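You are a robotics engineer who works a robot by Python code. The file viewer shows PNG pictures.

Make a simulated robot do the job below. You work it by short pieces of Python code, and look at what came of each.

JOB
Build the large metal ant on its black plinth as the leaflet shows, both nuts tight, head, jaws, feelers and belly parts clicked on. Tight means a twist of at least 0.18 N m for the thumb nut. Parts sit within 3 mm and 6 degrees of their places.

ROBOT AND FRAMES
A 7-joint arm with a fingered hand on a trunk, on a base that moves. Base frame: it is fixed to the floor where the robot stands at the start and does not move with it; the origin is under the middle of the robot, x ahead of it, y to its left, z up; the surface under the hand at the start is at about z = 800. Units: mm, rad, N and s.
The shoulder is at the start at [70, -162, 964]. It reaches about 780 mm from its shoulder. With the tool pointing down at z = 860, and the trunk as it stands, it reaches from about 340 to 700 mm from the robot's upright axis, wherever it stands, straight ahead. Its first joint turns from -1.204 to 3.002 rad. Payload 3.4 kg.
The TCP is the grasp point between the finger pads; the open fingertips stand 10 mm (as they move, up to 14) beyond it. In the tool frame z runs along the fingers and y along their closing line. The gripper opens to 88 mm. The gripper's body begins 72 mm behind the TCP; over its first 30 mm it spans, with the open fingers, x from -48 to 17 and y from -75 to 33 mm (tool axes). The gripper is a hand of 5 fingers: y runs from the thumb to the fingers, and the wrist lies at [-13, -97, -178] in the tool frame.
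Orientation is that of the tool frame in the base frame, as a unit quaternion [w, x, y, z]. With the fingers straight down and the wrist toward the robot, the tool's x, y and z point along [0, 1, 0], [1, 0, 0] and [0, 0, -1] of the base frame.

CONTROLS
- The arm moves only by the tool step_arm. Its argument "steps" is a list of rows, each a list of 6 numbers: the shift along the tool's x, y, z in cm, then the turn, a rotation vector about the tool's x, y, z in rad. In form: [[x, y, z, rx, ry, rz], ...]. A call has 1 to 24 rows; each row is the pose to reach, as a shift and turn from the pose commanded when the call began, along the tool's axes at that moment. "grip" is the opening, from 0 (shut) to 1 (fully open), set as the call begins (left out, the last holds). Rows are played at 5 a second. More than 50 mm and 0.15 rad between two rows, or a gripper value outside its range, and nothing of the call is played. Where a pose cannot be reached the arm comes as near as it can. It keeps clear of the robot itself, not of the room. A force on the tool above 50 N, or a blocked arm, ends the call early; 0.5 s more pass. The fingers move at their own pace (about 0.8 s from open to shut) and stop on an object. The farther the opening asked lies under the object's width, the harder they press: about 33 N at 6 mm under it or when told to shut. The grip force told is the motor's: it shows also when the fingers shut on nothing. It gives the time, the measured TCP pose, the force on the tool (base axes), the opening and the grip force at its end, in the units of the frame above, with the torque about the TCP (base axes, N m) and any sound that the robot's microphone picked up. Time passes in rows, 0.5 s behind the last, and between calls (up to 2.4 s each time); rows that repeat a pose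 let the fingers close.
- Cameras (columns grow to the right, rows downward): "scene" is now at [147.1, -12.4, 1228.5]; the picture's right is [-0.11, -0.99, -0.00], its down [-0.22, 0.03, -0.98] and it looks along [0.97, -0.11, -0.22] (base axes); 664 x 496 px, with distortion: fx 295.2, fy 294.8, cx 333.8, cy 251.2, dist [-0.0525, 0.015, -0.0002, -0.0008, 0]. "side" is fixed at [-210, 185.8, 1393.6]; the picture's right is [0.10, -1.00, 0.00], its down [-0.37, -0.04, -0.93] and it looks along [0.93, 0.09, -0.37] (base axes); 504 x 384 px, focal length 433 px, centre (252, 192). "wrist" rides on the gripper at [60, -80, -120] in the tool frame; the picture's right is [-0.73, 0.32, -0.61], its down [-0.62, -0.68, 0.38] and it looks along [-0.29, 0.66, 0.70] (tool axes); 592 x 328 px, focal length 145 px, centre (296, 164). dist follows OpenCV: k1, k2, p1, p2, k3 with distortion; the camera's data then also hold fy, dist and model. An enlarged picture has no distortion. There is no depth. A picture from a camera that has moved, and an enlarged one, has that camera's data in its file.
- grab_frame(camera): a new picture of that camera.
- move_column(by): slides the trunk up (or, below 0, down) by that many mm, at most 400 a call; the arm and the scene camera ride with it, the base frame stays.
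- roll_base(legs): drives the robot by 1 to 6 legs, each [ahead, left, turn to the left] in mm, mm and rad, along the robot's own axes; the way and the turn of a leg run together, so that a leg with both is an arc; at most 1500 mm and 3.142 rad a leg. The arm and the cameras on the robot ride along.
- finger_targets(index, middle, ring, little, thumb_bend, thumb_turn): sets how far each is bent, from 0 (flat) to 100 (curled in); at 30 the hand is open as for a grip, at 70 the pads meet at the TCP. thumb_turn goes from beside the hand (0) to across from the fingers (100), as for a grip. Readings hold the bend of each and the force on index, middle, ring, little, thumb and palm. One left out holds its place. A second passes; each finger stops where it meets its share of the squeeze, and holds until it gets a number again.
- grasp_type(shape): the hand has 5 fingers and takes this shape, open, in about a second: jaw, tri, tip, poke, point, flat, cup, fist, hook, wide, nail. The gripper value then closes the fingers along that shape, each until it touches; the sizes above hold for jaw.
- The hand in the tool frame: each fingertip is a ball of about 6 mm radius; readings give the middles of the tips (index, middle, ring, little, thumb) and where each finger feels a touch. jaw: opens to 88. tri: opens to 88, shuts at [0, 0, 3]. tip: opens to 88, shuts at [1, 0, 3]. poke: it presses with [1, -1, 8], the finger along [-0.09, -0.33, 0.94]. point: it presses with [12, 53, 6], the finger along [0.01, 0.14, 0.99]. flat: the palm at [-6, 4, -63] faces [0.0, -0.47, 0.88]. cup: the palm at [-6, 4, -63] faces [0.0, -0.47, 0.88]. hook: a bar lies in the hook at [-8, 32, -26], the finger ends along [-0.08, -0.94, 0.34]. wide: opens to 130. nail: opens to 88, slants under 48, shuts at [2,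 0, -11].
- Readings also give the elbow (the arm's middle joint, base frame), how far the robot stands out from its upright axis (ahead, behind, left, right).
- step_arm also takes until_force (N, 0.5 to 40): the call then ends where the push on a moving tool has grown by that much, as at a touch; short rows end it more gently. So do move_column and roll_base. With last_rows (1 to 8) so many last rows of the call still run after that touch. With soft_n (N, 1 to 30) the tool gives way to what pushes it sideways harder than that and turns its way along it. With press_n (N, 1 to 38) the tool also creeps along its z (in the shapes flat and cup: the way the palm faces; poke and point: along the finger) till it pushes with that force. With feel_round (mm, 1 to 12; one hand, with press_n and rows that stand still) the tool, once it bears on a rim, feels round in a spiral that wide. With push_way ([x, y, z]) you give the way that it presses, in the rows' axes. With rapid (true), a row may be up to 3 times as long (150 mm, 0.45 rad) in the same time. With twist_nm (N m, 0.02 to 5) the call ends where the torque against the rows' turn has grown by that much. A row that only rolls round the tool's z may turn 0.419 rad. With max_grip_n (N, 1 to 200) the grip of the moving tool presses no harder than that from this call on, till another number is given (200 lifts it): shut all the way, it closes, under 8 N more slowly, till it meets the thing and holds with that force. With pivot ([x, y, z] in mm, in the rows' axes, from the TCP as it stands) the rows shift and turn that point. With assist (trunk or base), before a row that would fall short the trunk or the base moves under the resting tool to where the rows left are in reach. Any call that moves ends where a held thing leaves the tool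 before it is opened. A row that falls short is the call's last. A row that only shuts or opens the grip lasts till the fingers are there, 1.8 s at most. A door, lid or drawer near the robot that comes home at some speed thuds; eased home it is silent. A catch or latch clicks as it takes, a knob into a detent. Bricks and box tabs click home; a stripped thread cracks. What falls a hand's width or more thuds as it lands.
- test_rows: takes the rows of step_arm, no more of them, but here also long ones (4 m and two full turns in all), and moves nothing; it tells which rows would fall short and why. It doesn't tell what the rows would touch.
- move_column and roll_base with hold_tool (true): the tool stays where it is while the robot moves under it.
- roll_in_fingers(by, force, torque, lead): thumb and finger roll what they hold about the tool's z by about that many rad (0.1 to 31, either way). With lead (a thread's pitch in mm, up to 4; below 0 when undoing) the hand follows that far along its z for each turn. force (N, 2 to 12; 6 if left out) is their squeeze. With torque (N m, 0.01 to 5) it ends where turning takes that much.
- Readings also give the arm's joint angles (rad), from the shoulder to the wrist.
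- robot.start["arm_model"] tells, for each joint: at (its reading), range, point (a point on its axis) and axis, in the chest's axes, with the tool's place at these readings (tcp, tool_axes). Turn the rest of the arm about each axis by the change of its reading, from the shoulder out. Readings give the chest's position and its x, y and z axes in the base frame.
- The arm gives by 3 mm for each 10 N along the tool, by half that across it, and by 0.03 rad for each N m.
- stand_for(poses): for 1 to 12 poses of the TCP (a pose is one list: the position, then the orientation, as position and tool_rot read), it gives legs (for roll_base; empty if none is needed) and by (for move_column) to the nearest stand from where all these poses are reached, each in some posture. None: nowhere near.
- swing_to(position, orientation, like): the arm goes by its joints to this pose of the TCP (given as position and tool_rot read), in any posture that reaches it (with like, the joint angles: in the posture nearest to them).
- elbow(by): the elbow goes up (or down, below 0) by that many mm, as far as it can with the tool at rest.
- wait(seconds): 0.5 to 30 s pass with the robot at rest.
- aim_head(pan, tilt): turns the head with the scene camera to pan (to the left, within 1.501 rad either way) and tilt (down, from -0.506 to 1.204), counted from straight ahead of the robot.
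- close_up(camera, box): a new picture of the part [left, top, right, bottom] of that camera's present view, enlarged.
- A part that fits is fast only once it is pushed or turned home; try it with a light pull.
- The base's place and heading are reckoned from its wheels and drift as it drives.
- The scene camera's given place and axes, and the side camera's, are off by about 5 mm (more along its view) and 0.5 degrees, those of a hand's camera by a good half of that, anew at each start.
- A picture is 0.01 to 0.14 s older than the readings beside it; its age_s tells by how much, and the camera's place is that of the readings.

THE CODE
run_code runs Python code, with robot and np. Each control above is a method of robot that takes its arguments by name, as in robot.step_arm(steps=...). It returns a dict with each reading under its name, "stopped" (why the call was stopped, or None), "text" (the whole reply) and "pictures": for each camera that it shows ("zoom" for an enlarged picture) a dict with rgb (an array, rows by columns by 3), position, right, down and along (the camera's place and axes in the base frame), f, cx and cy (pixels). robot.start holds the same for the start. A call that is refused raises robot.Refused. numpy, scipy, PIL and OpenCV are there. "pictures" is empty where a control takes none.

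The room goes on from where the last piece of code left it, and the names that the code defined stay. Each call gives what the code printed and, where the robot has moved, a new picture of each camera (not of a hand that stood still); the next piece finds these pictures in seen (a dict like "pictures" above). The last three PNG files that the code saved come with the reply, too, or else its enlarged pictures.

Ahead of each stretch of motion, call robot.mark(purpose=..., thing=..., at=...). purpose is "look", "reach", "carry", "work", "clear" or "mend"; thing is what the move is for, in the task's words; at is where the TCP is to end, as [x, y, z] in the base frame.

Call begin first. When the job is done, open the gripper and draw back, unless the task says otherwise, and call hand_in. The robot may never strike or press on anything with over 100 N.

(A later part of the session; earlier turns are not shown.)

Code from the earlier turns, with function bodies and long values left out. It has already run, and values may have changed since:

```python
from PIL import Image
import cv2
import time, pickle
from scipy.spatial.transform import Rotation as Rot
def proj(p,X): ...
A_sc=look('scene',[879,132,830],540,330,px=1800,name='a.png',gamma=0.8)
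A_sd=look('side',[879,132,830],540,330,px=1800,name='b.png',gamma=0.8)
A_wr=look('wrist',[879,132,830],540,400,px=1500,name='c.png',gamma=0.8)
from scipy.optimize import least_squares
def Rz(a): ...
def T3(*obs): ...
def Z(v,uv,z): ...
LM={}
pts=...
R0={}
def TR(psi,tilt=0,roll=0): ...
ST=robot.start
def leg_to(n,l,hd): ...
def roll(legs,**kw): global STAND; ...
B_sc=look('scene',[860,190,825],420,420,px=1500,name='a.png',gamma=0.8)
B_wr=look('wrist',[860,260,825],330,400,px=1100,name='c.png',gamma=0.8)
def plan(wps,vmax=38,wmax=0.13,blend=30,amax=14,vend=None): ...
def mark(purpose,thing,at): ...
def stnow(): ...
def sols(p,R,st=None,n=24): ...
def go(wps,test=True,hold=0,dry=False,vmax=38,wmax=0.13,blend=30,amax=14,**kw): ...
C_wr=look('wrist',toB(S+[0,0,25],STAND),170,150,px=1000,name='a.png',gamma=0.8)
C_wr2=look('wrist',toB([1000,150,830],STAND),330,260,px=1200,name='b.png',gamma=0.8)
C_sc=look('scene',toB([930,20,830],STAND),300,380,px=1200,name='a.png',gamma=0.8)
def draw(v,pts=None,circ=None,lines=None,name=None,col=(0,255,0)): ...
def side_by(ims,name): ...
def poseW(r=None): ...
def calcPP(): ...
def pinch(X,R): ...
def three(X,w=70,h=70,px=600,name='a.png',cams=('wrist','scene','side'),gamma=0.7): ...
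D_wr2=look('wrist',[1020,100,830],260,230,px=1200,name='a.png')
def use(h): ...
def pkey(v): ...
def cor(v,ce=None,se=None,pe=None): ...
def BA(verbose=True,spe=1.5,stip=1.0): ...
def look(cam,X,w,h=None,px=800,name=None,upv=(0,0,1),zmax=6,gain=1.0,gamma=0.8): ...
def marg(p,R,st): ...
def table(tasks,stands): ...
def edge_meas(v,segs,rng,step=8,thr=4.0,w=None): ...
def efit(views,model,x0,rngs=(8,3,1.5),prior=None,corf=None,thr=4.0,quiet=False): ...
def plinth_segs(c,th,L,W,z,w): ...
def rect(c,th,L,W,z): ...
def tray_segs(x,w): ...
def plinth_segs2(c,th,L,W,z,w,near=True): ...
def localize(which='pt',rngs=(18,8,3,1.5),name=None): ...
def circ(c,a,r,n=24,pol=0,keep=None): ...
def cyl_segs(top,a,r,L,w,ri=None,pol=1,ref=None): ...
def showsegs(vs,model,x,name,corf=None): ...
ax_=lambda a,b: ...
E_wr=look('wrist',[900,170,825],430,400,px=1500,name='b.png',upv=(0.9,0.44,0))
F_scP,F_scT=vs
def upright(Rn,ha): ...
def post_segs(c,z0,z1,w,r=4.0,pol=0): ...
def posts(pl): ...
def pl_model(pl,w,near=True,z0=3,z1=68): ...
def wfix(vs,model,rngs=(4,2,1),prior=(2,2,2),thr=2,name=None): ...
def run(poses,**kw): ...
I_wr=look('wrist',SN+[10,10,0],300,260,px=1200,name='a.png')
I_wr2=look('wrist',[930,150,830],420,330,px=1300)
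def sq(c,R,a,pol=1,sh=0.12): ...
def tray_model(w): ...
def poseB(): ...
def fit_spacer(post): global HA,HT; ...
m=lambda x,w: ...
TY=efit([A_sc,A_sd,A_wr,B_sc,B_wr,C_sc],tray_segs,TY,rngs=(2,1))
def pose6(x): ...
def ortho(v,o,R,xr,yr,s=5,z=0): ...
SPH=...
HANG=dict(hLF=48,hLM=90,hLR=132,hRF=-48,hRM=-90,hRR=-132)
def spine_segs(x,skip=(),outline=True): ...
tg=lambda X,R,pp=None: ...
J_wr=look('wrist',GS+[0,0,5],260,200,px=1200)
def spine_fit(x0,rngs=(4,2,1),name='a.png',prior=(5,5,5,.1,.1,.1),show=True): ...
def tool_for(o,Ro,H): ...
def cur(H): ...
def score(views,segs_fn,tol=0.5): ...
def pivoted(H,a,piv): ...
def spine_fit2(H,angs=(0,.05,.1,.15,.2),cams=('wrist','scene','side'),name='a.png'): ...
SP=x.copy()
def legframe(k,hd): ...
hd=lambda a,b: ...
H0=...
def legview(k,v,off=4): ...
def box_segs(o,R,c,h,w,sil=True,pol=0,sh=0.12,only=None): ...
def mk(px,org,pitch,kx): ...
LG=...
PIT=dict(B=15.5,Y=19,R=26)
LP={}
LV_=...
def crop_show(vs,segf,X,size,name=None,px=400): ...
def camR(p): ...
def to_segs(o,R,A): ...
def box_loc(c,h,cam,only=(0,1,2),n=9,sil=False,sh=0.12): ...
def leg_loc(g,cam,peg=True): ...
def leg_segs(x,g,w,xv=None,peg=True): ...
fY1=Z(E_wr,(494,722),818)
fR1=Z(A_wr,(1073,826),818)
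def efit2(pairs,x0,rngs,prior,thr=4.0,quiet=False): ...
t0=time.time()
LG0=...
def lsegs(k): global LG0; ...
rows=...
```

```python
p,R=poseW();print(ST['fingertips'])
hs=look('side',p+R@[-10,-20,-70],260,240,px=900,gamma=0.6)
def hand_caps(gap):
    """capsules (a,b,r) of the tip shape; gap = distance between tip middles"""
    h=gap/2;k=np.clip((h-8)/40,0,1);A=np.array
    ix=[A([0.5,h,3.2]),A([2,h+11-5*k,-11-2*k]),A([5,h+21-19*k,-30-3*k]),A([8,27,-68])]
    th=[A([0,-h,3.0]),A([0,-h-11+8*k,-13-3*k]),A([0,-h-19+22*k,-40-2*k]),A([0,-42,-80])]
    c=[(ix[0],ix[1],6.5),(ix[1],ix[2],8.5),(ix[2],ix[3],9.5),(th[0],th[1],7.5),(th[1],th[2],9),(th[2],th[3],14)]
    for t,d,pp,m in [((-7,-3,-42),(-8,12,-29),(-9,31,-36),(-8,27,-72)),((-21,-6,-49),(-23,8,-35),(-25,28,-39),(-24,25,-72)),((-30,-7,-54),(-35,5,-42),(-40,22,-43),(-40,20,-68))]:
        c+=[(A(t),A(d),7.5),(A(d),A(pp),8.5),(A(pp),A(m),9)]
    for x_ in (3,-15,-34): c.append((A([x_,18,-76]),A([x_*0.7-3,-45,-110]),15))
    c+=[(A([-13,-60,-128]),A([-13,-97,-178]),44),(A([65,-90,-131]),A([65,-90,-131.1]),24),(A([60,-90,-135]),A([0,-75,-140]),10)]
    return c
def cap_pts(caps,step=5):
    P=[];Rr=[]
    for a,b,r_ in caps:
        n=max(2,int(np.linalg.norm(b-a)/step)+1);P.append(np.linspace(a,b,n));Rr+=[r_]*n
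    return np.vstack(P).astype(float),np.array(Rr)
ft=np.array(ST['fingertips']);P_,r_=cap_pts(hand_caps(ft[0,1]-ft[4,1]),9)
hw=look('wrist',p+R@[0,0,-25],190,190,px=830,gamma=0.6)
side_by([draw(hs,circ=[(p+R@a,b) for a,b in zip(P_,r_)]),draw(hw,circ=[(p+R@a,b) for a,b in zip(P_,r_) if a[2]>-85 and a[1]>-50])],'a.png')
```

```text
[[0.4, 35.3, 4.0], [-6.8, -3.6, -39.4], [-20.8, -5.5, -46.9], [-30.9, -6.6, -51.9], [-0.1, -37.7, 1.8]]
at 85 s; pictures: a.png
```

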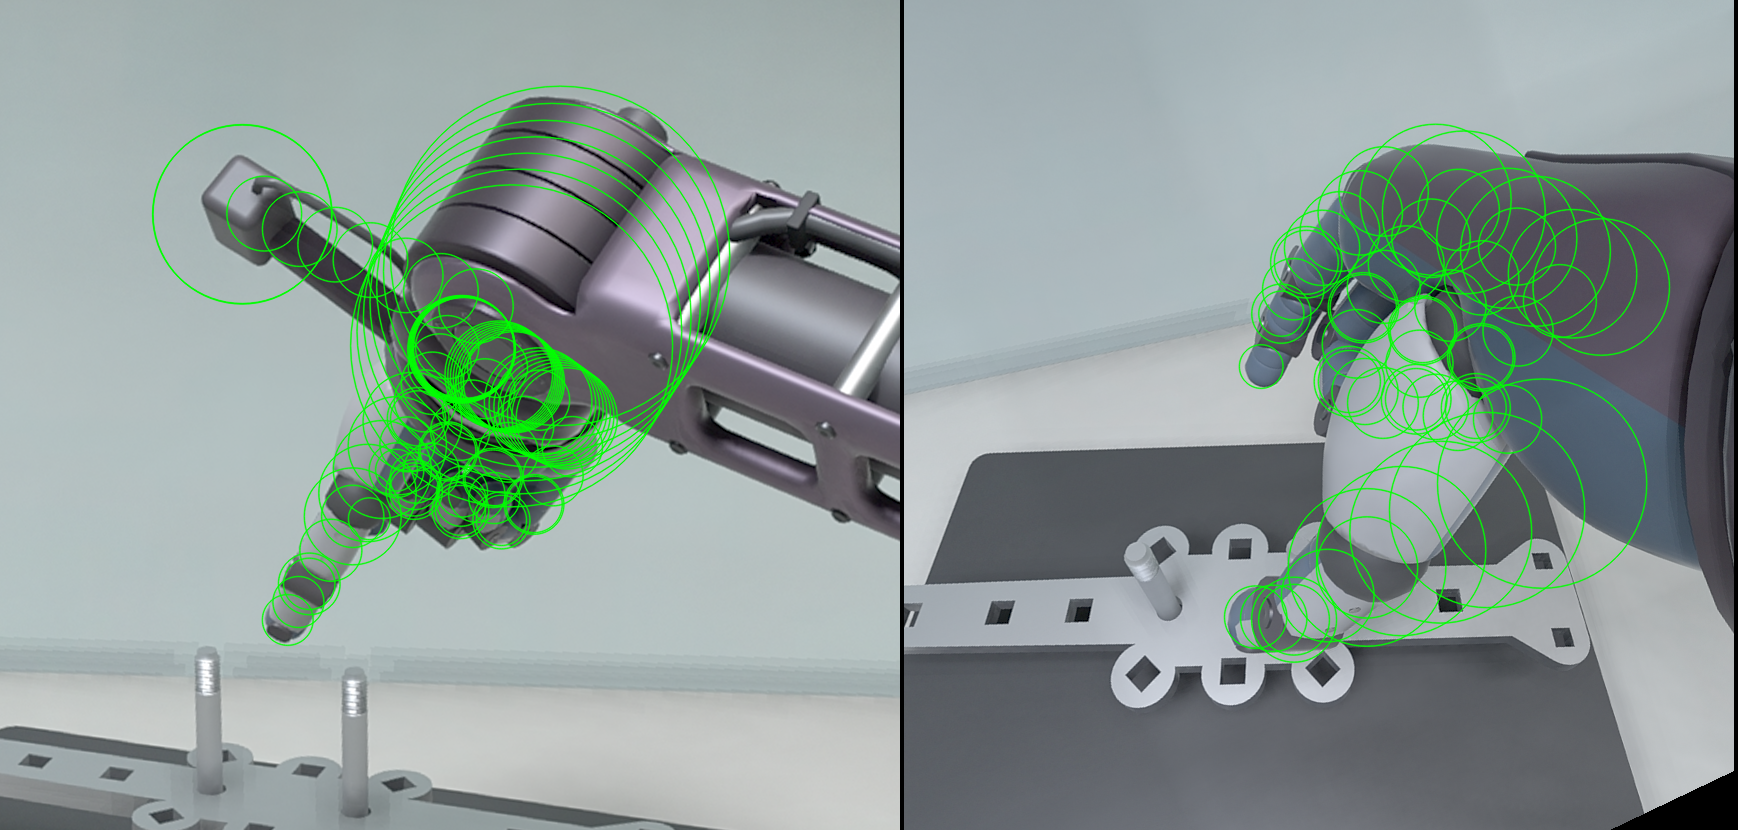

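```python
for a,b in [((1440-904,335),(385,405)),((1372-904,555),(355,505)),((1268-904,612),(307,582))]:
    X,e=T3((hw,a),(hs,b));print(R.T@(X-p),e)
def hand_caps(gap):
    h=gap/2;k=np.clip((h-8)/40,0,1);A=np.array
    ix=[A([0.5,h,3.2]),A([2,h+11-5*k,-11-2*k]),A([5,h+21-19*k,-30-3*k]),A([8,27,-68])]
    th=[A([0,-h,3.5]),A([1,-h-11+6*k,-10-3*k]),A([2,-h-20+24*k,-32-3*k]),A([6,-20,-68])]
    c=[(ix[0],ix[1],6.5),(ix[1],ix[2],8.5),(ix[2],ix[3],9.5),(th[0],th[1],7.5),(th[1],th[2],9),(th[2]*.8+th[3]*.2,th[3],14)]
    for t,d,pp,m in [((-7,-3,-42),(-8,12,-29),(-9,31,-36),(-8,27,-72)),((-21,-6,-49),(-23,8,-35),(-25,28,-39),(-24,25,-72)),((-30,-7,-54),(-35,5,-42),(-40,22,-43),(-40,20,-68))]:
        c+=[(A(t),A(d),7.5),(A(d),A(pp),8.5),(A(pp),A(m),9)]
    for x_ in (3,-15,-34): c.append((A([x_,18,-76]),A([x_*0.7-3,-45,-110]),15))
    c+=[(A([-13,-60,-128]),A([-13,-97,-178]),44),(A([63,-88,-128]),A([63,-88,-128.1]),20),(A([60,-88,-130]),A([0,-70,-130]),10)]
    return c
def leg_caps(x,c):
    o,R=pose6(x);g=LG[c];P=g[2:22].reshape(10,2);f=lambda a:o+R@[a[0],0,a[1]]
    return [(f((0,6)),f((0,-6)),8),(f((0,6)),f(g[:2]),7),(f(g[:2]),f(g[:2]+.01),8.5),(f(g[:2]),f((P[5]+P[8])/2),6),(f((P[5]+P[8])/2),f((P[6]+P[9])/2),5)]
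UT=Rz(TY[2])[:,0];VT=Rz(TY[2])[:,1];OT=np.array([TY[0],TY[1],TY[5]])-200*UT-180*VT
def tr(u,v,h=0): return OT+u*UT+v*VT+[0,0,h]
def uvh(X): d=np.array(X)-OT;return np.array([d@UT,d@VT,d[2]])
print({k:uvh(X).round(1).tolist() for k,X in list(R0.items())+[(k,LM[k]) for k in ('r1','r6','nut1','nut2','th1','th2')]})
OB={}
for k in LP: OB[k]=leg_caps(LP[k],k[0])
OB['rack']=[(tr(12,v,32),tr(233,v,32),6) for v in (329,340)]+[(tr(u,v,0),tr(u,v,30),6) for u in (14,231) for v in (329,340)]
OB['head']=[(tr(48,114,15),tr(56,114,15),22),(tr(58,103,30),tr(58,103,48),6),(tr(58,125,30),tr(58,125,48),6)]
OB['waist']=[(R0['waist'],R0['waist']+.01,17)];OB['bel1']=[(R0['bel1']+[0,0,5],R0['bel1']+[0,0,5.1],30)];OB['bel2']=[(R0['bel2']-8*UT,R0['bel2']+5*UT,28)]
ta=(LM['th1']-LM['th2'])/48;OB['thorax']=[(LM['th1']+ta*5-[0,0,14],LM['th2']-ta*5-[0,0,14],22)]
OB['fe2']=[(tr(200,180,8),tr(235,190,45),6),(tr(235,190,45),tr(270,190,5),3)];OB['fe1']=[(R0['fe1'],R0['fe1']+45*VT+[0,0,28],7)]
so,sR=pose6(SP);ant=lambda X,Y,Z_=0:so+sR@[X,Y,Z_]
OB['spine']=[(ant(-122,0,-6),ant(110,0,-6),11),(ant(-30,22,-6),ant(30,22,-6),9),(ant(-30,-22,-6),ant(30,-22,-6),9)]
OB['posts']=[(ant(s*24,0),ant(s*24,0,43),4) for s in (1,-1)]
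def clear(p,R,gap=26,skip=(),caps=None,ob=None,verbose=False):
    P,r_=cap_pts(caps or hand_caps(gap));P=P@R.T+p;res=[((P[:,2]-r_).min()-816,'floor')]
    for k,c in (ob or OB).items():
        if k in skip: continue
        Q,rq=cap_pts(c);d=np.linalg.norm(P[:,None]-Q[None],axis=2)-r_[:,None]-rq[None];res.append((d.min(),k))
    res.sort();return [(round(float(a),1),k) for a,k in res[:3 if verbose else 1]]
def seat(h): return np.concatenate([ant(*SPH[h]),[SP[3]+np.radians(HANG[h]),0,0]])
def knee_tool(x,c,case,tilt_leg,dz=0):
    """tool pose pinching the knee; tilt_leg is the tool's lean in the leg's own frame"""
    o,R=pose6(x);Rl=TR(np.pi/2 if case=='A' else -np.pi/2,tilt_leg);Rt=R@Rl
    return o+R@[LG[c][0],0,LG[c][1]]-Rt@np.array([0.5,-1.0,3.0])+[0,0,dz],Rt
plan_=[('R1','A','hRF'),('R2','A','hLF'),('Y1','A','hLM'),('Y2','B','hRM'),('B2','B','hRR'),('B1','A','hLR')]
ob=dict(OB)
for k,case,h in plan_:
    print(k,case,h)
    for t in np.arange(-0.9,0.91,0.15):
        a=knee_tool(LP[k],k[0],case,t);b=knee_tool(seat(h),k[0],case,t)
        if np.round(t/0.15)%2==0: print('  t %.2f'%t,clear(*a,34,(k,),ob=ob),clear(*b,30,(k,),ob=ob))
    ob[k]=leg_caps(seat(h),k[0])
```

```text
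[  9.54 -20.3  -72.14] [4.73, 4.73]
[  1.04 -39.01 -44.56] [0.08, 0.08]
[  2.31 -39.03 -12.  ] [1.83, 1.83]
{'kneeB1': [105.8, 175.4, 53.5], 'kneeB2': [239.7, 47.6, 53.5], 'kneeY1': [44.1, 245.5, 52.3], 'kneeY2': [297.7, 325.8, 52.0], 'kneeR1': [296.7, 109.9, 50.3], 'kneeR2': [375.8, 171.5, 50.4], 'footB1': [168.2, 180.8, -0.9], 'footB2': [179.3, 58.6, 1.9], 'footY2': [247.2, 300.5, 2.6], 'footR2': [373.0, 218.8, 2.7], 'hipB1': [69.0, 173.9, 18.2], 'hipB2': [277.3, 40.1, 16.6], 'hipY1': [23.1, 262.9, 16.6], 'hipY2': [323.8, 335.3, 16.2], 'hipR2': [373.8, 152.3, 19.3], 'hipR1': [294.2, 121.4, 18.7], 'head': [49.7, 115.2, 13.4], 'waist': [115.1, 114.6, 20.1], 'bel1': [174.4, 117.6, 19.3], 'bel2': [251.0, 110.9, 26.7], 'jaw1': [60.0, 45.8, 10.0], 'jaw2': [139.8, 45.4, 10.4], 'fe1': [24.1, 21.7, 11.1], 'r1': [29.9, 335.1, 38.0], 'r6': [219.9, 335.1, 37.9], 'nut1': [44.2, 329.0, 13.0], 'nut2': [214.1, 333.3, 13.3], 'th1': [349.3, 100.8, 26.0], 'th2': [361.9, 54.8, 25.7]}
R1 A hRF
  t -0.90 [(-3.7, 'bel2')] [(12.5, 'posts')]
  t -0.60 [(-1.9, 'bel2')] [(22.5, 'posts')]
  t -0.30 [(-1.8, 'bel2')] [(31.4, 'spine')]
  t 0.00 [(-1.9, 'bel2')] [(31.4, 'spine')]
  t 0.30 [(-2.0, 'bel2')] [(31.4, 'spine')]
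  t 0.60 [(-2.1, 'bel2')] [(31.4, 'spine')]
  t 0.90 [(-2.2, 'bel2')] [(31.4, 'spine')]
R2 A hLF
  t -0.90 [(5.4, 'floor')] [(5.5, 'posts')]
  t -0.60 [(32.7, 'thorax')] [(17.8, 'posts')]
  t -0.30 [(42.1, 'floor')] [(29.2, 'posts')]
  t 0.00 [(41.9, 'floor')] [(31.3, 'spine')]
  t 0.30 [(41.8, 'floor')] [(31.1, 'spine')]
  t 0.60 [(41.6, 'floor')] [(31.0, 'spine')]
  t 0.90 [(41.5, 'floor')] [(30.9, 'spine')]
Y1 A hLM
  t -0.90 [(17.1, 'floor')] [(4.3, 'posts')]
  t -0.60 [(37.0, 'rack')] [(10.3, 'R2')]
  t -0.30 [(44.6, 'floor')] [(12.1, 'R2')]
  t 0.00 [(44.4, 'floor')] [(13.9, 'R2')]
  t 0.30 [(44.2, 'floor')] [(15.7, 'R2')]
  t 0.60 [(41.0, 'B1')] [(17.2, 'R2')]
  t 0.90 [(26.9, 'B1')] [(18.4, 'R2')]
Y2 B hRM
  t -0.90 [(39.0, 'rack')] [(18.7, 'R1')]
  t -0.60 [(43.9, 'floor')] [(17.5, 'R1')]
  t -0.30 [(43.7, 'floor')] [(16.1, 'R1')]
  t 0.00 [(43.6, 'floor')] [(14.4, 'R1')]
  t 0.30 [(43.6, 'floor')] [(7.3, 'posts')]
  t 0.60 [(37.7, 'floor')] [(-9.3, 'posts')]
  t 0.90 [(19.8, 'floor')] [(-8.9, 'posts')]
B2 B hRR
  t -0.90 [(14.0, 'bel2')] [(34.3, 'Y2')]
  t -0.60 [(15.8, 'bel2')] [(34.4, 'Y2')]
  t -0.30 [(17.1, 'bel2')] [(33.3, 'Y2')]
  t 0.00 [(17.5, 'bel2')] [(30.0, 'Y2')]
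  t 0.30 [(17.1, 'bel2')] [(13.1, 'posts')]
  t 0.60 [(15.7, 'bel2')] [(-2.0, 'posts')]
  t 0.90 [(13.7, 'bel2')] [(-4.5, 'posts')]
B1 A hLR
  t -0.90 [(9.5, 'head')] [(7.9, 'Y1')]
  t -0.60 [(19.9, 'head')] [(17.7, 'Y1')]
  t -0.30 [(31.0, 'head')] [(25.2, 'Y1')]
  t 0.00 [(32.2, 'waist')] [(29.2, 'Y1')]
  t 0.30 [(32.1, 'waist')] [(32.5, 'Y1')]
  t 0.60 [(32.0, 'waist')] [(35.0, 'Y1')]
  t 0.90 [(31.5, 'waist')] [(34.8, 'Y1')]
at 85 s; pictures: none, as the robot has not moved
```

```python
RT=np.column_stack([UT,VT,[0,0,1]]);RS_=np.column_stack([UT,[0,0,1],-VT])
a=ortho(I_wr,OT,RT,(90,320),(70,160),5,z=27);b=ortho(C_sc,OT+115*VT,RS_,(90,320),(-5,85),5)
c=ortho(A_wr,OT+115*VT,RS_,(15,245),(-5,85),5)
Image.fromarray(np.vstack([a,b,c])).save('a.png')
```

```text
at 85 s; pictures: a.png
```

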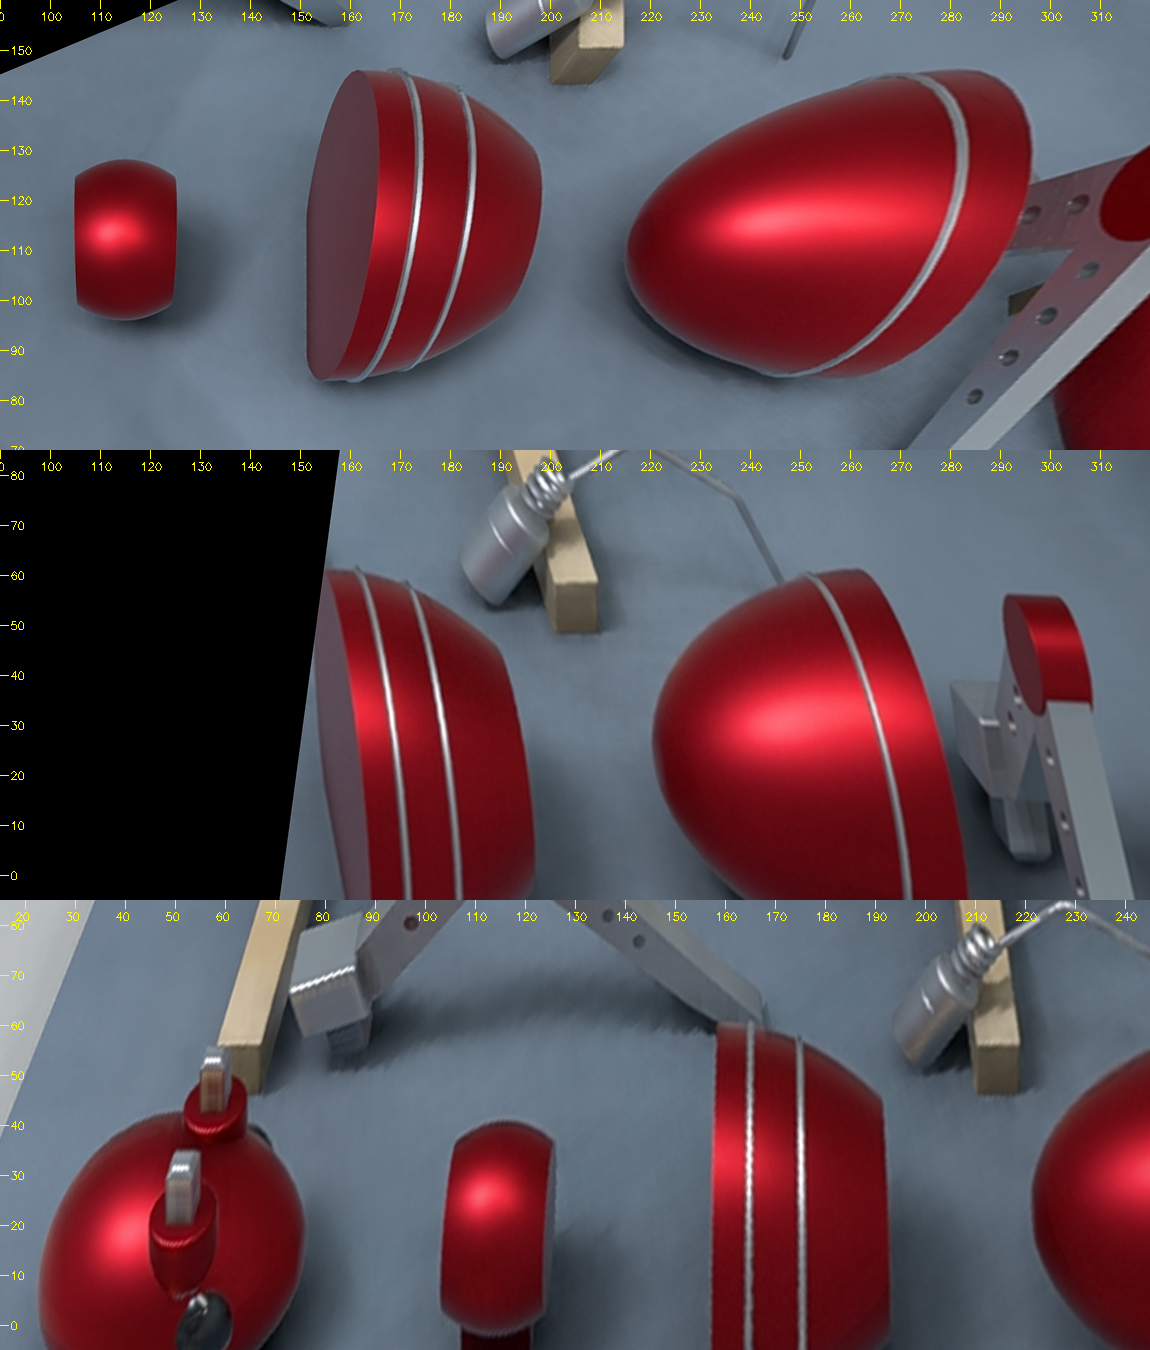

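```python
OB['bel2']=[(tr(240,115,25),tr(248,115,25),22)]+[(tr(266,115+23*np.cos(a),25+23*np.sin(a)),tr(255,115+21*np.cos(a),25+21*np.sin(a)),5) for a in np.arange(0,3.2,0.2)]
OB['bel1']=[(tr(163,115+23*np.cos(a),25+23*np.sin(a)),tr(187,115+12*np.cos(a),25+12*np.sin(a)),5) for a in np.arange(0,3.2,0.2)]
def marg(p,R,st):
    s=[x for x in sols(p,R,st,36) if x[1][5]<0 and x[1][2]<0.3 and x[1][0]>0 and x[2][2]>950]
    if not s: return None
    sc_=lambda x:min(x[0],(571-x[3])/50,0.2+abs(x[1][1]-1.571))
    b=max(s,key=sc_);return sc_(b),b[3],b[1]
def mm(poses,st):
    m=9
    for p,R in poses:
        a=marg(p,R,st)
        if a is None: return -1
        m=min(m,a[0])
    return m
def scan(poses,ls,hds=(0.7,1.0,1.3),zs=(1083,),n=246):
    return {(n,l,h,z):mm(poses,(n,l,h,z)) for l in ls for h in hds for z in zs}
def best(d,n=3): return [(k[1:],round(float(v),2)) for k,v in sorted(d.items(),key=lambda kv:-kv[1])[:n]]
t0=time.time()
for k,case,h in plan_:
    print(k,case,h)
    for t in {'R1':(0.3,0.6,0.8),'R2':(-0.3,0,0.3),'Y1':(-0.7,-0.4,-0.1),'Y2':(-0.7,-0.4,-0.1),'B2':(-0.3,0),'B1':(-0.9,-0.7)}[k]:
        pk=[knee_tool(LP[k],k[0],case,t,dz) for dz in (0,80)];pl=[knee_tool(seat(h),k[0],case,t,dz) for dz in (0,55)]
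        a=scan(pk,range(-500,451,75));b=scan(pl,range(-500,451,75));c={s:min(a[s],b[s]) for s in a}
        print('  t %.1f'%t,'pick',best(a,2),'place',best(b,2),'both',best(c,2))
print(time.time()-t0)
```

```text
R1 A hRF
  t 0.3 pick [((250, 1.3, 1083), 0.48), ((250, 1.0, 1083), 0.37)] place [((400, 1.3, 1083), 0.29), ((325, 0.7, 1083), 0.05)] both [((325, 0.7, 1083), 0.04), ((-500, 0.7, 1083), -1.0)]
  t 0.6 pick [((325, 1.0, 1083), 0.53), ((250, 1.0, 1083), 0.43)] place [((400, 1.3, 1083), 0.12), ((100, 0.7, 1083), 0.1)] both [((25, 1.0, 1083), 0.06), ((250, 0.7, 1083), 0.03)]
  t 0.8 pick [((325, 1.0, 1083), 0.48), ((250, 0.7, 1083), 0.46)] place [((400, 1.3, 1083), 0.12), ((-500, 0.7, 1083), -1.0)] both [((-500, 0.7, 1083), -1.0), ((-500, 1.0, 1083), -1.0)]
R2 A hLF
  t -0.3 pick [((-500, 0.7, 1083), 0.81), ((-350, 0.7, 1083), 0.77)] place [((400, 1.3, 1083), 0.57), ((325, 0.7, 1083), 0.55)] both [((-500, 0.7, 1083), -1.0), ((-500, 1.0, 1083), -1.0)]
  t 0.0 pick [((-500, 1.0, 1083), 0.63), ((-425, 0.7, 1083), 0.62)] place [((175, 1.0, 1083), 0.55), ((400, 0.7, 1083), 0.54)] both [((-500, 0.7, 1083), -1.0), ((-500, 1.0, 1083), -1.0)]
  t 0.3 pick [((-500, 1.0, 1083), 0.35), ((-425, 1.0, 1083), 0.34)] place [((100, 1.3, 1083), 0.57), ((250, 1.0, 1083), 0.55)] both [((-500, 0.7, 1083), -1.0), ((-500, 1.0, 1083), -1.0)]
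Y1 A hLM
  t -0.7 pick [((-500, 0.7, 1083), -1.0), ((-500, 1.0, 1083), -1.0)] place [((325, 0.7, 1083), 0.81), ((400, 0.7, 1083), 0.79)] both [((-500, 0.7, 1083), -1.0), ((-500, 1.0, 1083), -1.0)]
  t -0.4 pick [((400, 1.3, 1083), 0.36), ((325, 1.3, 1083), 0.14)] place [((250, 1.0, 1083), 0.61), ((175, 1.3, 1083), 0.56)] both [((400, 1.3, 1083), 0.36), ((325, 1.3, 1083), 0.14)]
  t -0.1 pick [((400, 1.3, 1083), 0.49), ((325, 1.3, 1083), 0.41)] place [((325, 1.3, 1083), 0.15), ((250, 1.3, 1083), 0.14)] both [((325, 1.3, 1083), 0.15), ((250, 1.3, 1083), 0.14)]
Y2 B hRM
  t -0.7 pick [((-200, 1.0, 1083), 0.52), ((-125, 1.0, 1083), 0.52)] place [((400, 0.7, 1083), 0.67), ((325, 0.7, 1083), 0.64)] both [((-50, 1.3, 1083), 0.4), ((25, 1.0, 1083), 0.25)]
  t -0.4 pick [((-200, 1.3, 1083), 0.39), ((-275, 1.3, 1083), 0.37)] place [((175, 0.7, 1083), 0.68), ((400, 0.7, 1083), 0.67)] both [((-500, 0.7, 1083), -1.0), ((-500, 1.0, 1083), -1.0)]
  t -0.1 pick [((-500, 0.7, 1083), -1.0), ((-500, 1.0, 1083), -1.0)] place [((25, 1.3, 1083), 0.56), ((325, 0.7, 1083), 0.56)] both [((-500, 0.7, 1083), -1.0), ((-500, 1.0, 1083), -1.0)]
B2 B hRR
  t -0.3 pick [((250, 0.7, 1083), 0.54), ((325, 0.7, 1083), 0.54)] place [((400, 1.3, 1083), 0.55), ((400, 0.7, 1083), 0.47)] both [((325, 0.7, 1083), 0.44), ((250, 0.7, 1083), 0.42)]
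  t 0.0 pick [((100, 0.7, 1083), 0.57), ((175, 0.7, 1083), 0.55)] place [((400, 0.7, 1083), 0.58), ((400, 1.3, 1083), 0.57)] both [((250, 0.7, 1083), 0.5), ((250, 1.0, 1083), 0.35)]
B1 A hLR
  t -0.9 pick [((400, 1.0, 1083), 0.44), ((400, 1.3, 1083), 0.37)] place [((250, 1.3, 1083), 0.47), ((175, 1.3, 1083), 0.41)] both [((400, 1.0, 1083), 0.31), ((325, 1.3, 1083), 0.28)]
  t -0.7 pick [((400, 1.0, 1083), 0.46), ((325, 1.0, 1083), 0.45)] place [((325, 1.3, 1083), 0.26), ((250, 1.3, 1083), 0.2)] both [((325, 1.3, 1083), 0.22), ((250, 1.3, 1083), 0.2)]
2.486246347427368
at 85 s; pictures: none, as the robot has not moved
```

```python
for k,case,h in plan_:
    print(k,case,h)
    for t in {'R1':(0.0,0.2,0.4,0.6),'R2':(-0.3,0),'Y1':(-0.55,-0.4,-0.25),'Y2':(-0.7,-0.55),'B2':(-0.3,0),'B1':(-0.9,-0.75)}[k]:
        pk=[knee_tool(LP[k],k[0],case,t,dz) for dz in (0,80)];pl=[knee_tool(seat(h),k[0],case,t,dz) for dz in (0,55)]
        kw=dict(hds=(0.5,0.7,0.9,1.1,1.3,1.5),zs=(1083,1160,1230))
        a=scan(pk,range(-500,501,50),**kw);b=scan(pl,range(-100,501,50),**kw);c={s:min(a[s],b[s]) for s in b}
        print('  t %.2f'%t,'pick',best(a,1),'place',best(b,3),'both',best(c,3))
for l,hh,z in [(250,1.1,1083),(300,1.1,1160),(400,1.3,1083)]: print(marg(*knee_tool(seat('hRF'),'R','A',0.4),(246,l,hh,z)))
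```

```text
R1 A hRF
  t 0.00 pick [((100, 1.5, 1160), 0.43)] place [((500, 1.5, 1230), 0.47), ((450, 1.5, 1160), 0.45), ((500, 1.5, 1160), 0.43)] both [((150, 1.3, 1230), 0.02), ((200, 0.9, 1230), -0.02), ((-100, 0.5, 1083), -1.0)]
  t 0.20 pick [((150, 1.3, 1160), 0.5)] place [((500, 1.3, 1160), 0.47), ((500, 1.5, 1230), 0.45), ((450, 1.5, 1160), 0.41)] both [((150, 1.1, 1230), 0.1), ((250, 0.9, 1230), 0.09), ((250, 0.5, 1160), 0.07)]
  t 0.40 pick [((200, 1.1, 1160), 0.5)] place [((500, 1.3, 1160), 0.35), ((500, 1.1, 1083), 0.35), ((500, 1.3, 1083), 0.34)] both [((250, 0.5, 1230), 0.17), ((300, 0.5, 1160), 0.16), ((250, 0.7, 1230), 0.15)]
  t 0.60 pick [((300, 0.9, 1083), 0.53)] place [((500, 1.5, 1230), 0.45), ((450, 1.5, 1230), 0.44), ((500, 1.5, 1160), 0.37)] both [((200, 0.5, 1230), 0.16), ((300, 0.7, 1230), 0.14), ((200, 0.5, 1160), 0.13)]
R2 A hLF
  t -0.30 pick [((-450, 0.7, 1230), 0.96)] place [((300, 0.9, 1230), 0.71), ((500, 0.7, 1160), 0.71), ((350, 0.9, 1230), 0.69)] both [((0, 1.3, 1083), 0.06), ((-50, 1.5, 1083), 0.01), ((0, 1.3, 1160), -0.03)]
  t 0.00 pick [((-450, 0.9, 1230), 0.81)] place [((350, 0.9, 1160), 0.67), ((200, 1.1, 1160), 0.65), ((250, 0.9, 1160), 0.65)] both [((-100, 0.5, 1083), -1.0), ((-100, 0.5, 1160), -1.0), ((-100, 0.5, 1230), -1.0)]
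Y1 A hLM
  t -0.55 pick [((350, 1.5, 1083), 0.38)] place [((300, 0.9, 1160), 0.82), ((200, 1.1, 1160), 0.77), ((350, 0.9, 1160), 0.72)] both [((350, 1.5, 1083), 0.38), ((400, 1.5, 1083), 0.35), ((300, 1.5, 1160), 0.24)]
  t -0.40 pick [((350, 1.5, 1083), 0.5)] place [((250, 1.1, 1160), 0.66), ((200, 1.1, 1083), 0.63), ((150, 1.3, 1083), 0.6)] both [((350, 1.5, 1083), 0.5), ((400, 1.5, 1083), 0.48), ((300, 1.5, 1083), 0.36)]
  t -0.25 pick [((400, 1.5, 1083), 0.53)] place [((200, 1.3, 1083), 0.5), ((250, 1.3, 1160), 0.46), ((250, 1.3, 1083), 0.45)] both [((350, 1.5, 1083), 0.39), ((300, 1.5, 1083), 0.36), ((350, 1.3, 1160), 0.34)]
Y2 B hRM
  t -0.70 pick [((-200, 1.1, 1160), 0.58)] place [((450, 0.5, 1230), 0.91), ((400, 0.5, 1230), 0.88), ((450, 0.5, 1160), 0.86)] both [((-100, 1.5, 1083), 0.54), ((-50, 1.5, 1083), 0.51), ((-50, 1.3, 1083), 0.4)]
  t -0.55 pick [((-200, 1.1, 1083), 0.5)] place [((450, 0.5, 1230), 0.91), ((400, 0.5, 1230), 0.87), ((350, 0.7, 1230), 0.86)] both [((-100, 1.5, 1083), 0.36), ((-50, 1.3, 1083), 0.24), ((-100, 1.5, 1160), 0.13)]
B2 B hRR
  t -0.30 pick [((200, 0.7, 1160), 0.59)] place [((500, 0.5, 1230), 0.65), ((450, 0.5, 1230), 0.61), ((450, 0.7, 1230), 0.61)] both [((250, 0.7, 1160), 0.5), ((300, 0.7, 1160), 0.49), ((250, 0.9, 1230), 0.48)]
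  t 0.00 pick [((100, 0.7, 1083), 0.57)] place [((450, 0.7, 1230), 0.76), ((450, 0.5, 1230), 0.76), ((500, 0.7, 1230), 0.75)] both [((250, 0.7, 1083), 0.5), ((250, 0.9, 1160), 0.49), ((250, 0.7, 1160), 0.48)]
B1 A hLR
  t -0.90 pick [((450, 0.5, 1230), 0.69)] place [((200, 1.3, 1083), 0.51), ((150, 1.5, 1083), 0.49), ((300, 1.1, 1083), 0.48)] both [((400, 1.1, 1083), 0.37), ((350, 1.1, 1083), 0.33), ((350, 1.5, 1083), 0.32)]
  t -0.75 pick [((500, 0.5, 1230), 0.6)] place [((300, 1.3, 1083), 0.38), ((200, 1.5, 1083), 0.33), ((250, 1.3, 1083), 0.32)] both [((250, 1.3, 1083), 0.27), ((350, 1.3, 1083), 0.26), ((300, 1.3, 1083), 0.22)]
None
(np.float64(0.0705361701679017), np.float64(417.02150035045213), array([ 1.9 ,  1.05, -2.49,  1.72,  0.97, -1.34,  2.9 ]))
(np.float64(0.21325739947936917), np.float64(366.8668893966285), array([ 0.13,  2.05, -0.81,  1.96,  1.01, -1.1 ,  2.79]))
at 85 s; pictures: none, as the robot has not moved
```

```python
for k,case,h,ts in [('R1','A','hRF',(0.0,0.3,0.6)),('R1','B','hRF',(-0.7,-0.5,-0.3))]:
    print(k,case,h)
    for t in ts:
        pk=[knee_tool(LP[k],k[0],case,t,dz) for dz in (0,80)];pl=[knee_tool(seat(h),k[0],case,t,dz) for dz in (0,55)]
        a={};b={}
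        for n in (120,180,246):
            kw=dict(hds=(0.3,0.5,0.7,0.9,1.1,1.3,1.5),zs=(1083,1160),n=n);a.update(scan(pk,range(-500,501,50),**kw));b.update(scan(pl,range(-100,501,50),**kw))
        c={s:min(a[s],b[s]) for s in b};bb=lambda d,n:[(k,round(float(v),2)) for k,v in sorted(d.items(),key=lambda kv:-kv[1])[:n]]
        print('  t %.2f'%t,'pick',bb(a,2),'place',bb(b,3),'both',bb(c,3),'now',mm(pk,stnow()),mm(pl,stnow()))
        print('     ',clear(*pk[0],28,(k,),verbose=True),clear(*pl[0],28,(k,),verbose=True))
```

```text
R1 A hRF
  t 0.00 pick [((246, 100, 1.5, 1160), 0.43), ((246, 50, 1.5, 1160), 0.42)] place [((180, 500, 1.5, 1160), 0.49), ((246, 450, 1.5, 1160), 0.45), ((246, 500, 1.5, 1160), 0.43)] both [((120, -100, 0.3, 1083), -1.0), ((120, -100, 0.3, 1160), -1.0), ((120, -100, 0.5, 1083), -1.0)] now -1 -1
      [(2.3, 'bel2'), (24.4, 'thorax'), (42.3, 'floor')] [(31.7, 'spine'), (37.1, 'posts'), (53.9, 'floor')]
  t 0.30 pick [((246, 200, 1.3, 1160), 0.51), ((180, 50, 1.5, 1160), 0.49)] place [((120, 500, 1.5, 1083), 0.53), ((180, 450, 1.5, 1160), 0.52), ((120, 450, 1.5, 1083), 0.51)] both [((180, 200, 1.1, 1160), 0.1), ((246, 300, 0.5, 1083), 0.1), ((246, 250, 0.9, 1160), 0.09)] now -1 -1
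      [(3.0, 'bel2'), (24.3, 'thorax'), (42.1, 'floor')] [(31.5, 'spine'), (38.4, 'posts'), (53.8, 'floor')]
  t 0.60 pick [((246, 300, 0.9, 1083), 0.53), ((180, 150, 1.3, 1160), 0.51)] place [((120, 450, 1.5, 1083), 0.5), ((120, 500, 1.3, 1083), 0.48), ((120, 500, 1.5, 1083), 0.45)] both [((180, 250, 0.5, 1083), 0.22), ((180, 200, 0.7, 1160), 0.21), ((180, 250, 0.7, 1160), 0.21)] now 0.2829938737297588 0.04733321081072317
      [(2.9, 'bel2'), (24.3, 'thorax'), (41.9, 'floor')] [(31.3, 'spine'), (38.4, 'posts'), (53.7, 'floor')]
R1 B hRF
  t -0.70 pick [((246, -500, 0.9, 1160), 0.74), ((246, -400, 0.7, 1160), 0.72)] place [((246, 100, 0.9, 1160), 0.85), ((246, 50, 1.1, 1160), 0.84), ((246, 0, 1.1, 1160), 0.84)] both [((246, -50, 1.3, 1160), 0.32), ((246, -50, 1.1, 1083), 0.31), ((246, -50, 1.1, 1160), 0.31)] now 0.10728444782537849 0.7888131254402458
      [(2.3, 'bel2'), (24.7, 'thorax'), (42.1, 'B2')] [(31.2, 'spine'), (36.6, 'posts'), (54.3, 'floor')]
  t -0.50 pick [((246, -450, 0.9, 1160), 0.65), ((246, -450, 1.1, 1160), 0.64)] place [((246, 0, 1.3, 1160), 0.71), ((246, 100, 1.1, 1160), 0.68), ((246, 50, 1.1, 1160), 0.65)] both [((246, -50, 1.3, 1160), 0.2), ((246, -100, 1.5, 1160), 0.17), ((246, 0, 1.1, 1160), 0.16)] now -1 0.5318400777120293
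      [(2.4, 'bel2'), (24.6, 'thorax'), (42.0, 'floor')] [(31.2, 'spine'), (36.6, 'posts'), (54.2, 'floor')]
  t -0.30 pick [((246, -400, 1.1, 1160), 0.49), ((246, -450, 1.1, 1160), 0.48)] place [((246, 100, 1.3, 1160), 0.51), ((246, 50, 1.3, 1160), 0.49), ((246, 0, 1.5, 1160), 0.48)] both [((120, -100, 0.3, 1083), -1.0), ((120, -100, 0.3, 1160), -1.0), ((120, -100, 0.5, 1083), -1.0)] now -1 -1
      [(2.5, 'bel2'), (24.5, 'thorax'), (41.9, 'floor')] [(31.1, 'spine'), (36.7, 'posts'), (54.1, 'floor')]
at 85 s; pictures: none, as the robot has not moved
```

```python
k,case,h,t='R1','B','hRF',-0.75
pk=[knee_tool(LP[k],'R',case,t,dz) for dz in (0,80)];pl=[knee_tool(seat(h),'R',case,t,dz) for dz in (0,55)]
c=scan(pk+pl,(-100,-80,-60,-40,-20),hds=(1.0,1.1,1.2,1.3));print(best(c,5))
st=max(c,key=c.get)
mark('reach','near red leg',pk[0][0])
roll([leg_to(246,st[1],st[2])]);vs=localize('pt',rngs=(10,4,1.5))
Tg=knee_tool(LP[k],'R',case,t,2);p,R=poseW()
wp=[(np.array([850,330,950.]),TR(0.9,0.1)),(Tg[0]+[0,15,85],Tg[1]),(Tg[0]+[0,0,24],Tg[1])]
go(wp,dry=True);print(min(clear(*a,32) for a in plan(wp)))
```

```text
[((-100, 1.2, 1083), 0.39), ((-60, 1.1, 1083), 0.38), ((-80, 1.1, 1083), 0.36), ((-40, 1.0, 1083), 0.34), ((-80, 1.2, 1083), 0.33)]
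stopped: None | time_s=87.0 position=[766.0, 570.0, 928.7] force=[0.0, 0.3, 1.1] ft_torque=[-0.01, 0.02, 0.01] gripper_width=60.4 finger_force=0.0 finger forces=[0.1, 0.0, 0.0, 0.0, 0.0, 0.1] joint angles=[1.36, 0.442, -1.087, 0.941, 0.557, -1.159, 1.595] elbow=[657.2, 190.3, 1034.0]
stand 4 [ 245.14 -105.52    0.  ] 1.1838640074592284
efit n 215 median 0.05 inliers 0.89
stand 4 change [-0.9   2.96] 0.168672054707121 base [ 245.77 -104.38    0.  ] 1.1868078901699715
20 every row is in reach
[(13.7, 'R1')]
at 87 s; pictures: scene, wrist, side, 737_zoom.png, 738_zoom.png, 739_zoom.png
```

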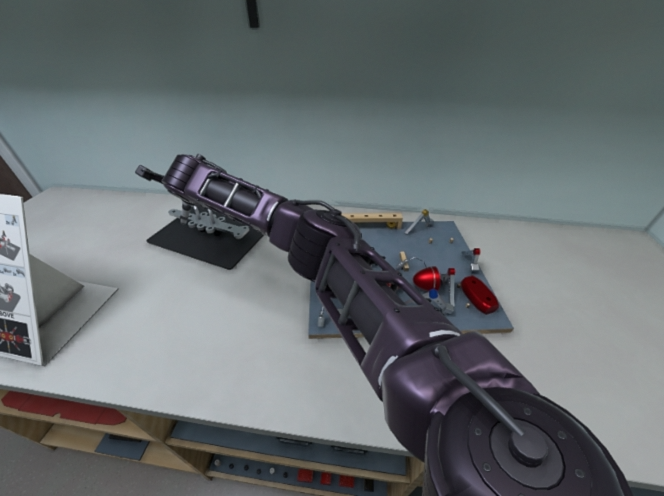

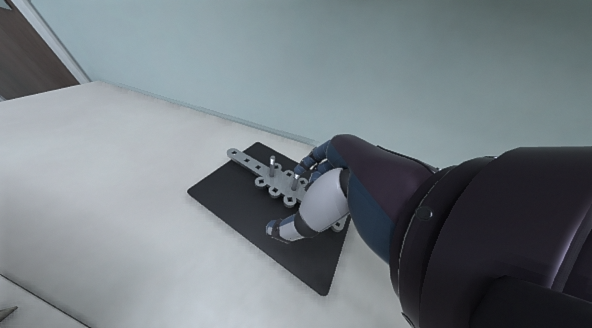

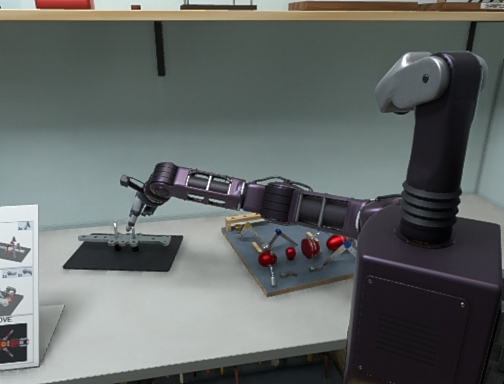

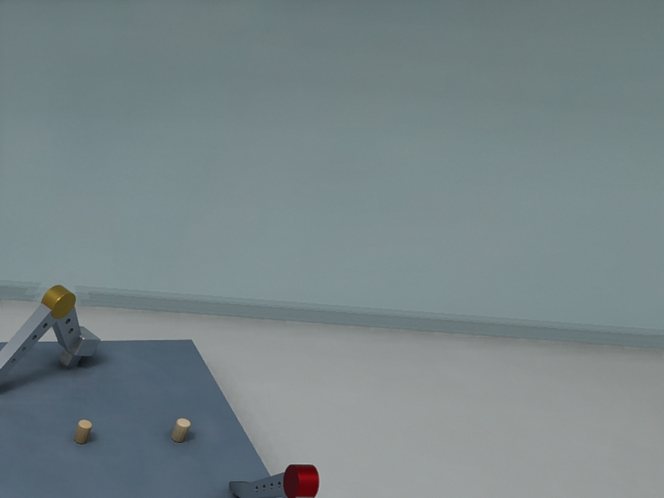

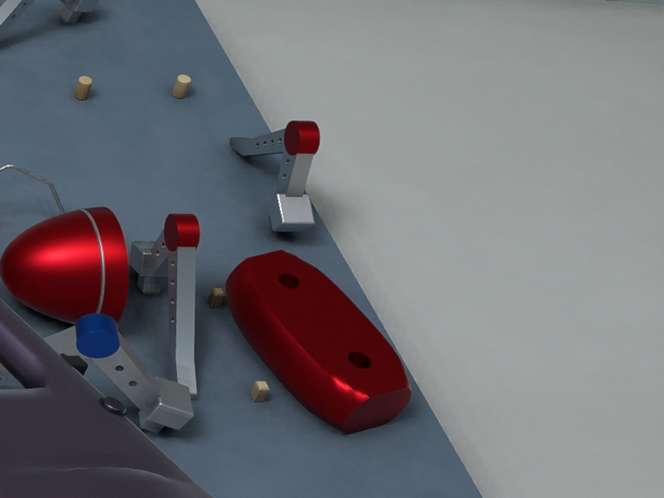

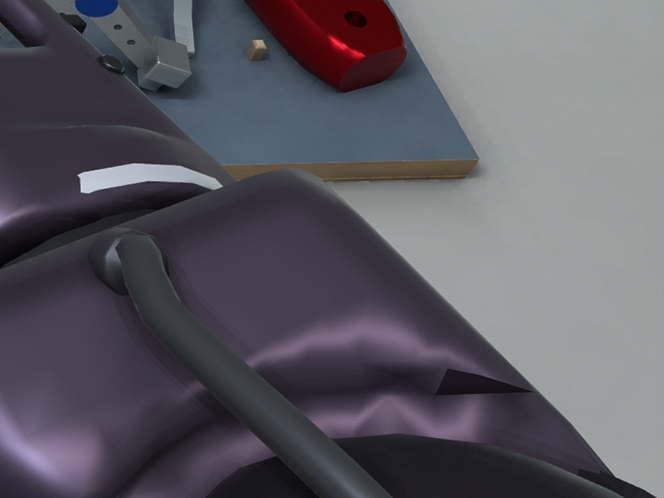

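```python
def leg_model(x,c,peg=True):
    def f(w):
        global LG0;LG0=[LG[c]];return leg_segs(x,LG[c],w,peg=peg)
    return f
def kneeW(x,c): o,R=pose6(x);return o+R@[LG[c][0],0,LG[c][1]]
def leg_check(k,name='a.png'):
    c=k[0];X=kneeW(LP[k],c);v=look('wrist',X-[0,0,18],150,130,px=800);v2=look('wrist',X-[0,0,40],420,340,px=900)
    wfix([v,v2],lambda w:leg_model(LP[k],c)(w)+(tray_model(w) if w['rgb'].shape[1]==900 else []),rngs=(3,1.5,0.8),prior=(1.5,1.5,1.5))
    p,R=poseW();tips=np.array(ST['fingertips'])@R.T+p;o,Rl=pose6(LP[k])
    print('knee in tool',R.T@(X-p),'leg y in tool',R.T@Rl[:,1],'tips',np.array(ST['fingertips'])[[0,4]].tolist())
    draw(v,circ=[(t,6) for t in tips[[0,4]]],lines=[np.array(s[:2]) for s in leg_model(LP[k],c)(cor(v))],name=name)
r=go(wp,grip=21/88,blend=20);leg_check(k)
```

```text
stopped: None | time_s=92.0 position=[866.3, -2.3, 896.5] force=[-0.2, 0.0, -0.8] ft_torque=[-0.03, -0.01, 0.01] gripper_width=19.8 finger_force=0.1 finger forces=[0.0, 0.0, 0.0, 0.0, 0.0, 0.0] joint angles=[1.468, 2.122, -1.576, 1.719, 2.192, -0.988, -1.534] elbow=[645.8, -267.2, 1093.4]
   > joints allow a turn about the tool's z of: [0.873, -2.269]
   at [862.44  17.23 895.36] off [-0.01  1.24  0.38] deg [-0.27 -0.11  0.06]
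efit n 465 median 0.14 inliers 0.81
hand pose fix [ 0.97 -0.54  0.27] (was [ 0.22 -0.31 -1.14] )
knee in tool [11.25 -1.56 28.65] leg y in tool [ 0. -1.  0.] tips [[0.3, 16.3, 2.3], [0.4, -16.6, 3.4]]
at 92 s; pictures: scene, wrist, side, a.png
```

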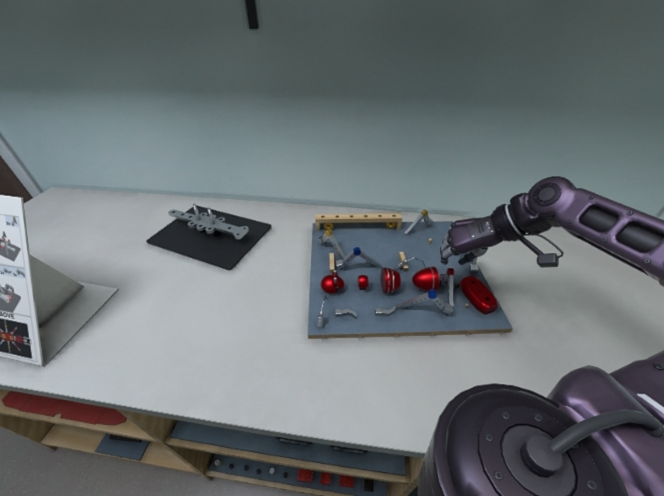

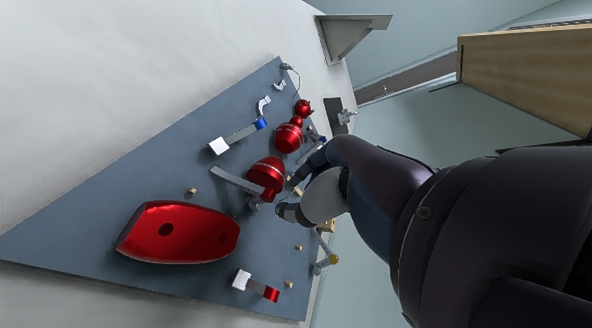

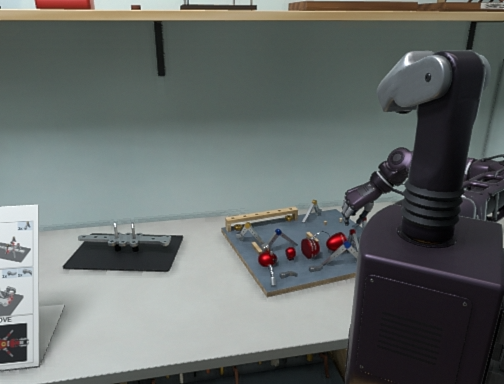

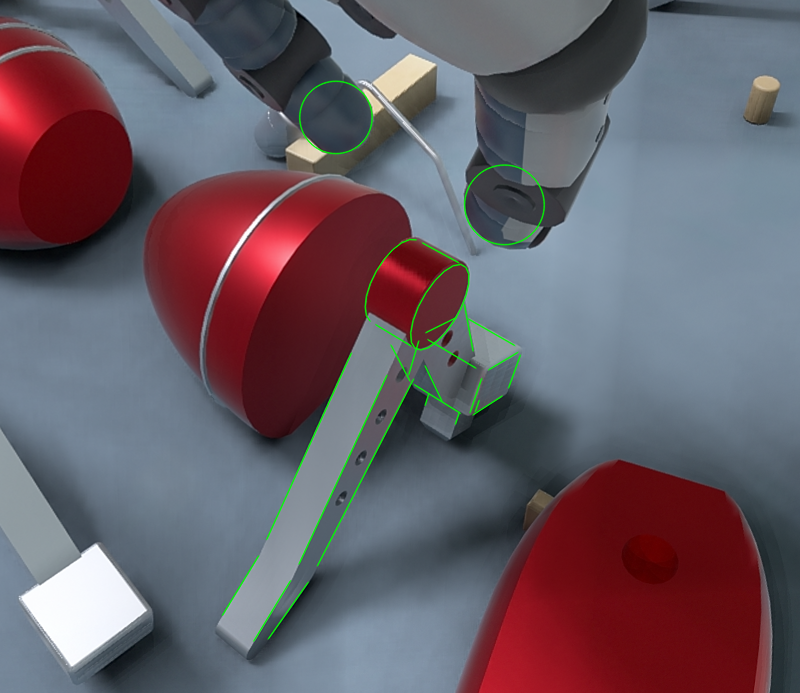

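```python
Tg=knee_tool(LP[k],'R',case,t,1.5)
r=run([(Tg[0]+[0,0,z],Tg[1]) for z in (20,14,9,5,2,0)],until_force=2.5);leg_check(k)
```

```text
stopped: None | time_s=93.6 position=[865.9, -3.2, 871.8] force=[0.4, -0.3, 0.0] ft_torque=[0.01, 0.01, -0.04] gripper_width=19.8 finger_force=0.1 finger forces=[0.1, 0.1, 0.0, 0.0, 0.0, 0.1] joint angles=[1.499, 2.117, -1.677, 1.709, 2.208, -0.932, -1.592] elbow=[647.6, -266.2, 1087.3]
   > joints allow a turn about the tool's z of: [1.571, -2.443]
   at [861.63  16.72 870.23] off [-0.82  0.74 -0.26] deg [ 0.22  0.14 -0.01]
efit n 468 median 0.17 inliers 0.77
hand pose fix [ 0.61 -0.93 -0.41] (was [-0.2   0.11 -1.57] )
knee in tool [ 1.25 -0.76  5.28] leg y in tool [-0. -1. -0.] tips [[0.3, 16.3, 2.3], [0.4, -16.6, 3.4]]
at 94 s; pictures: scene, wrist, side, a.png
```

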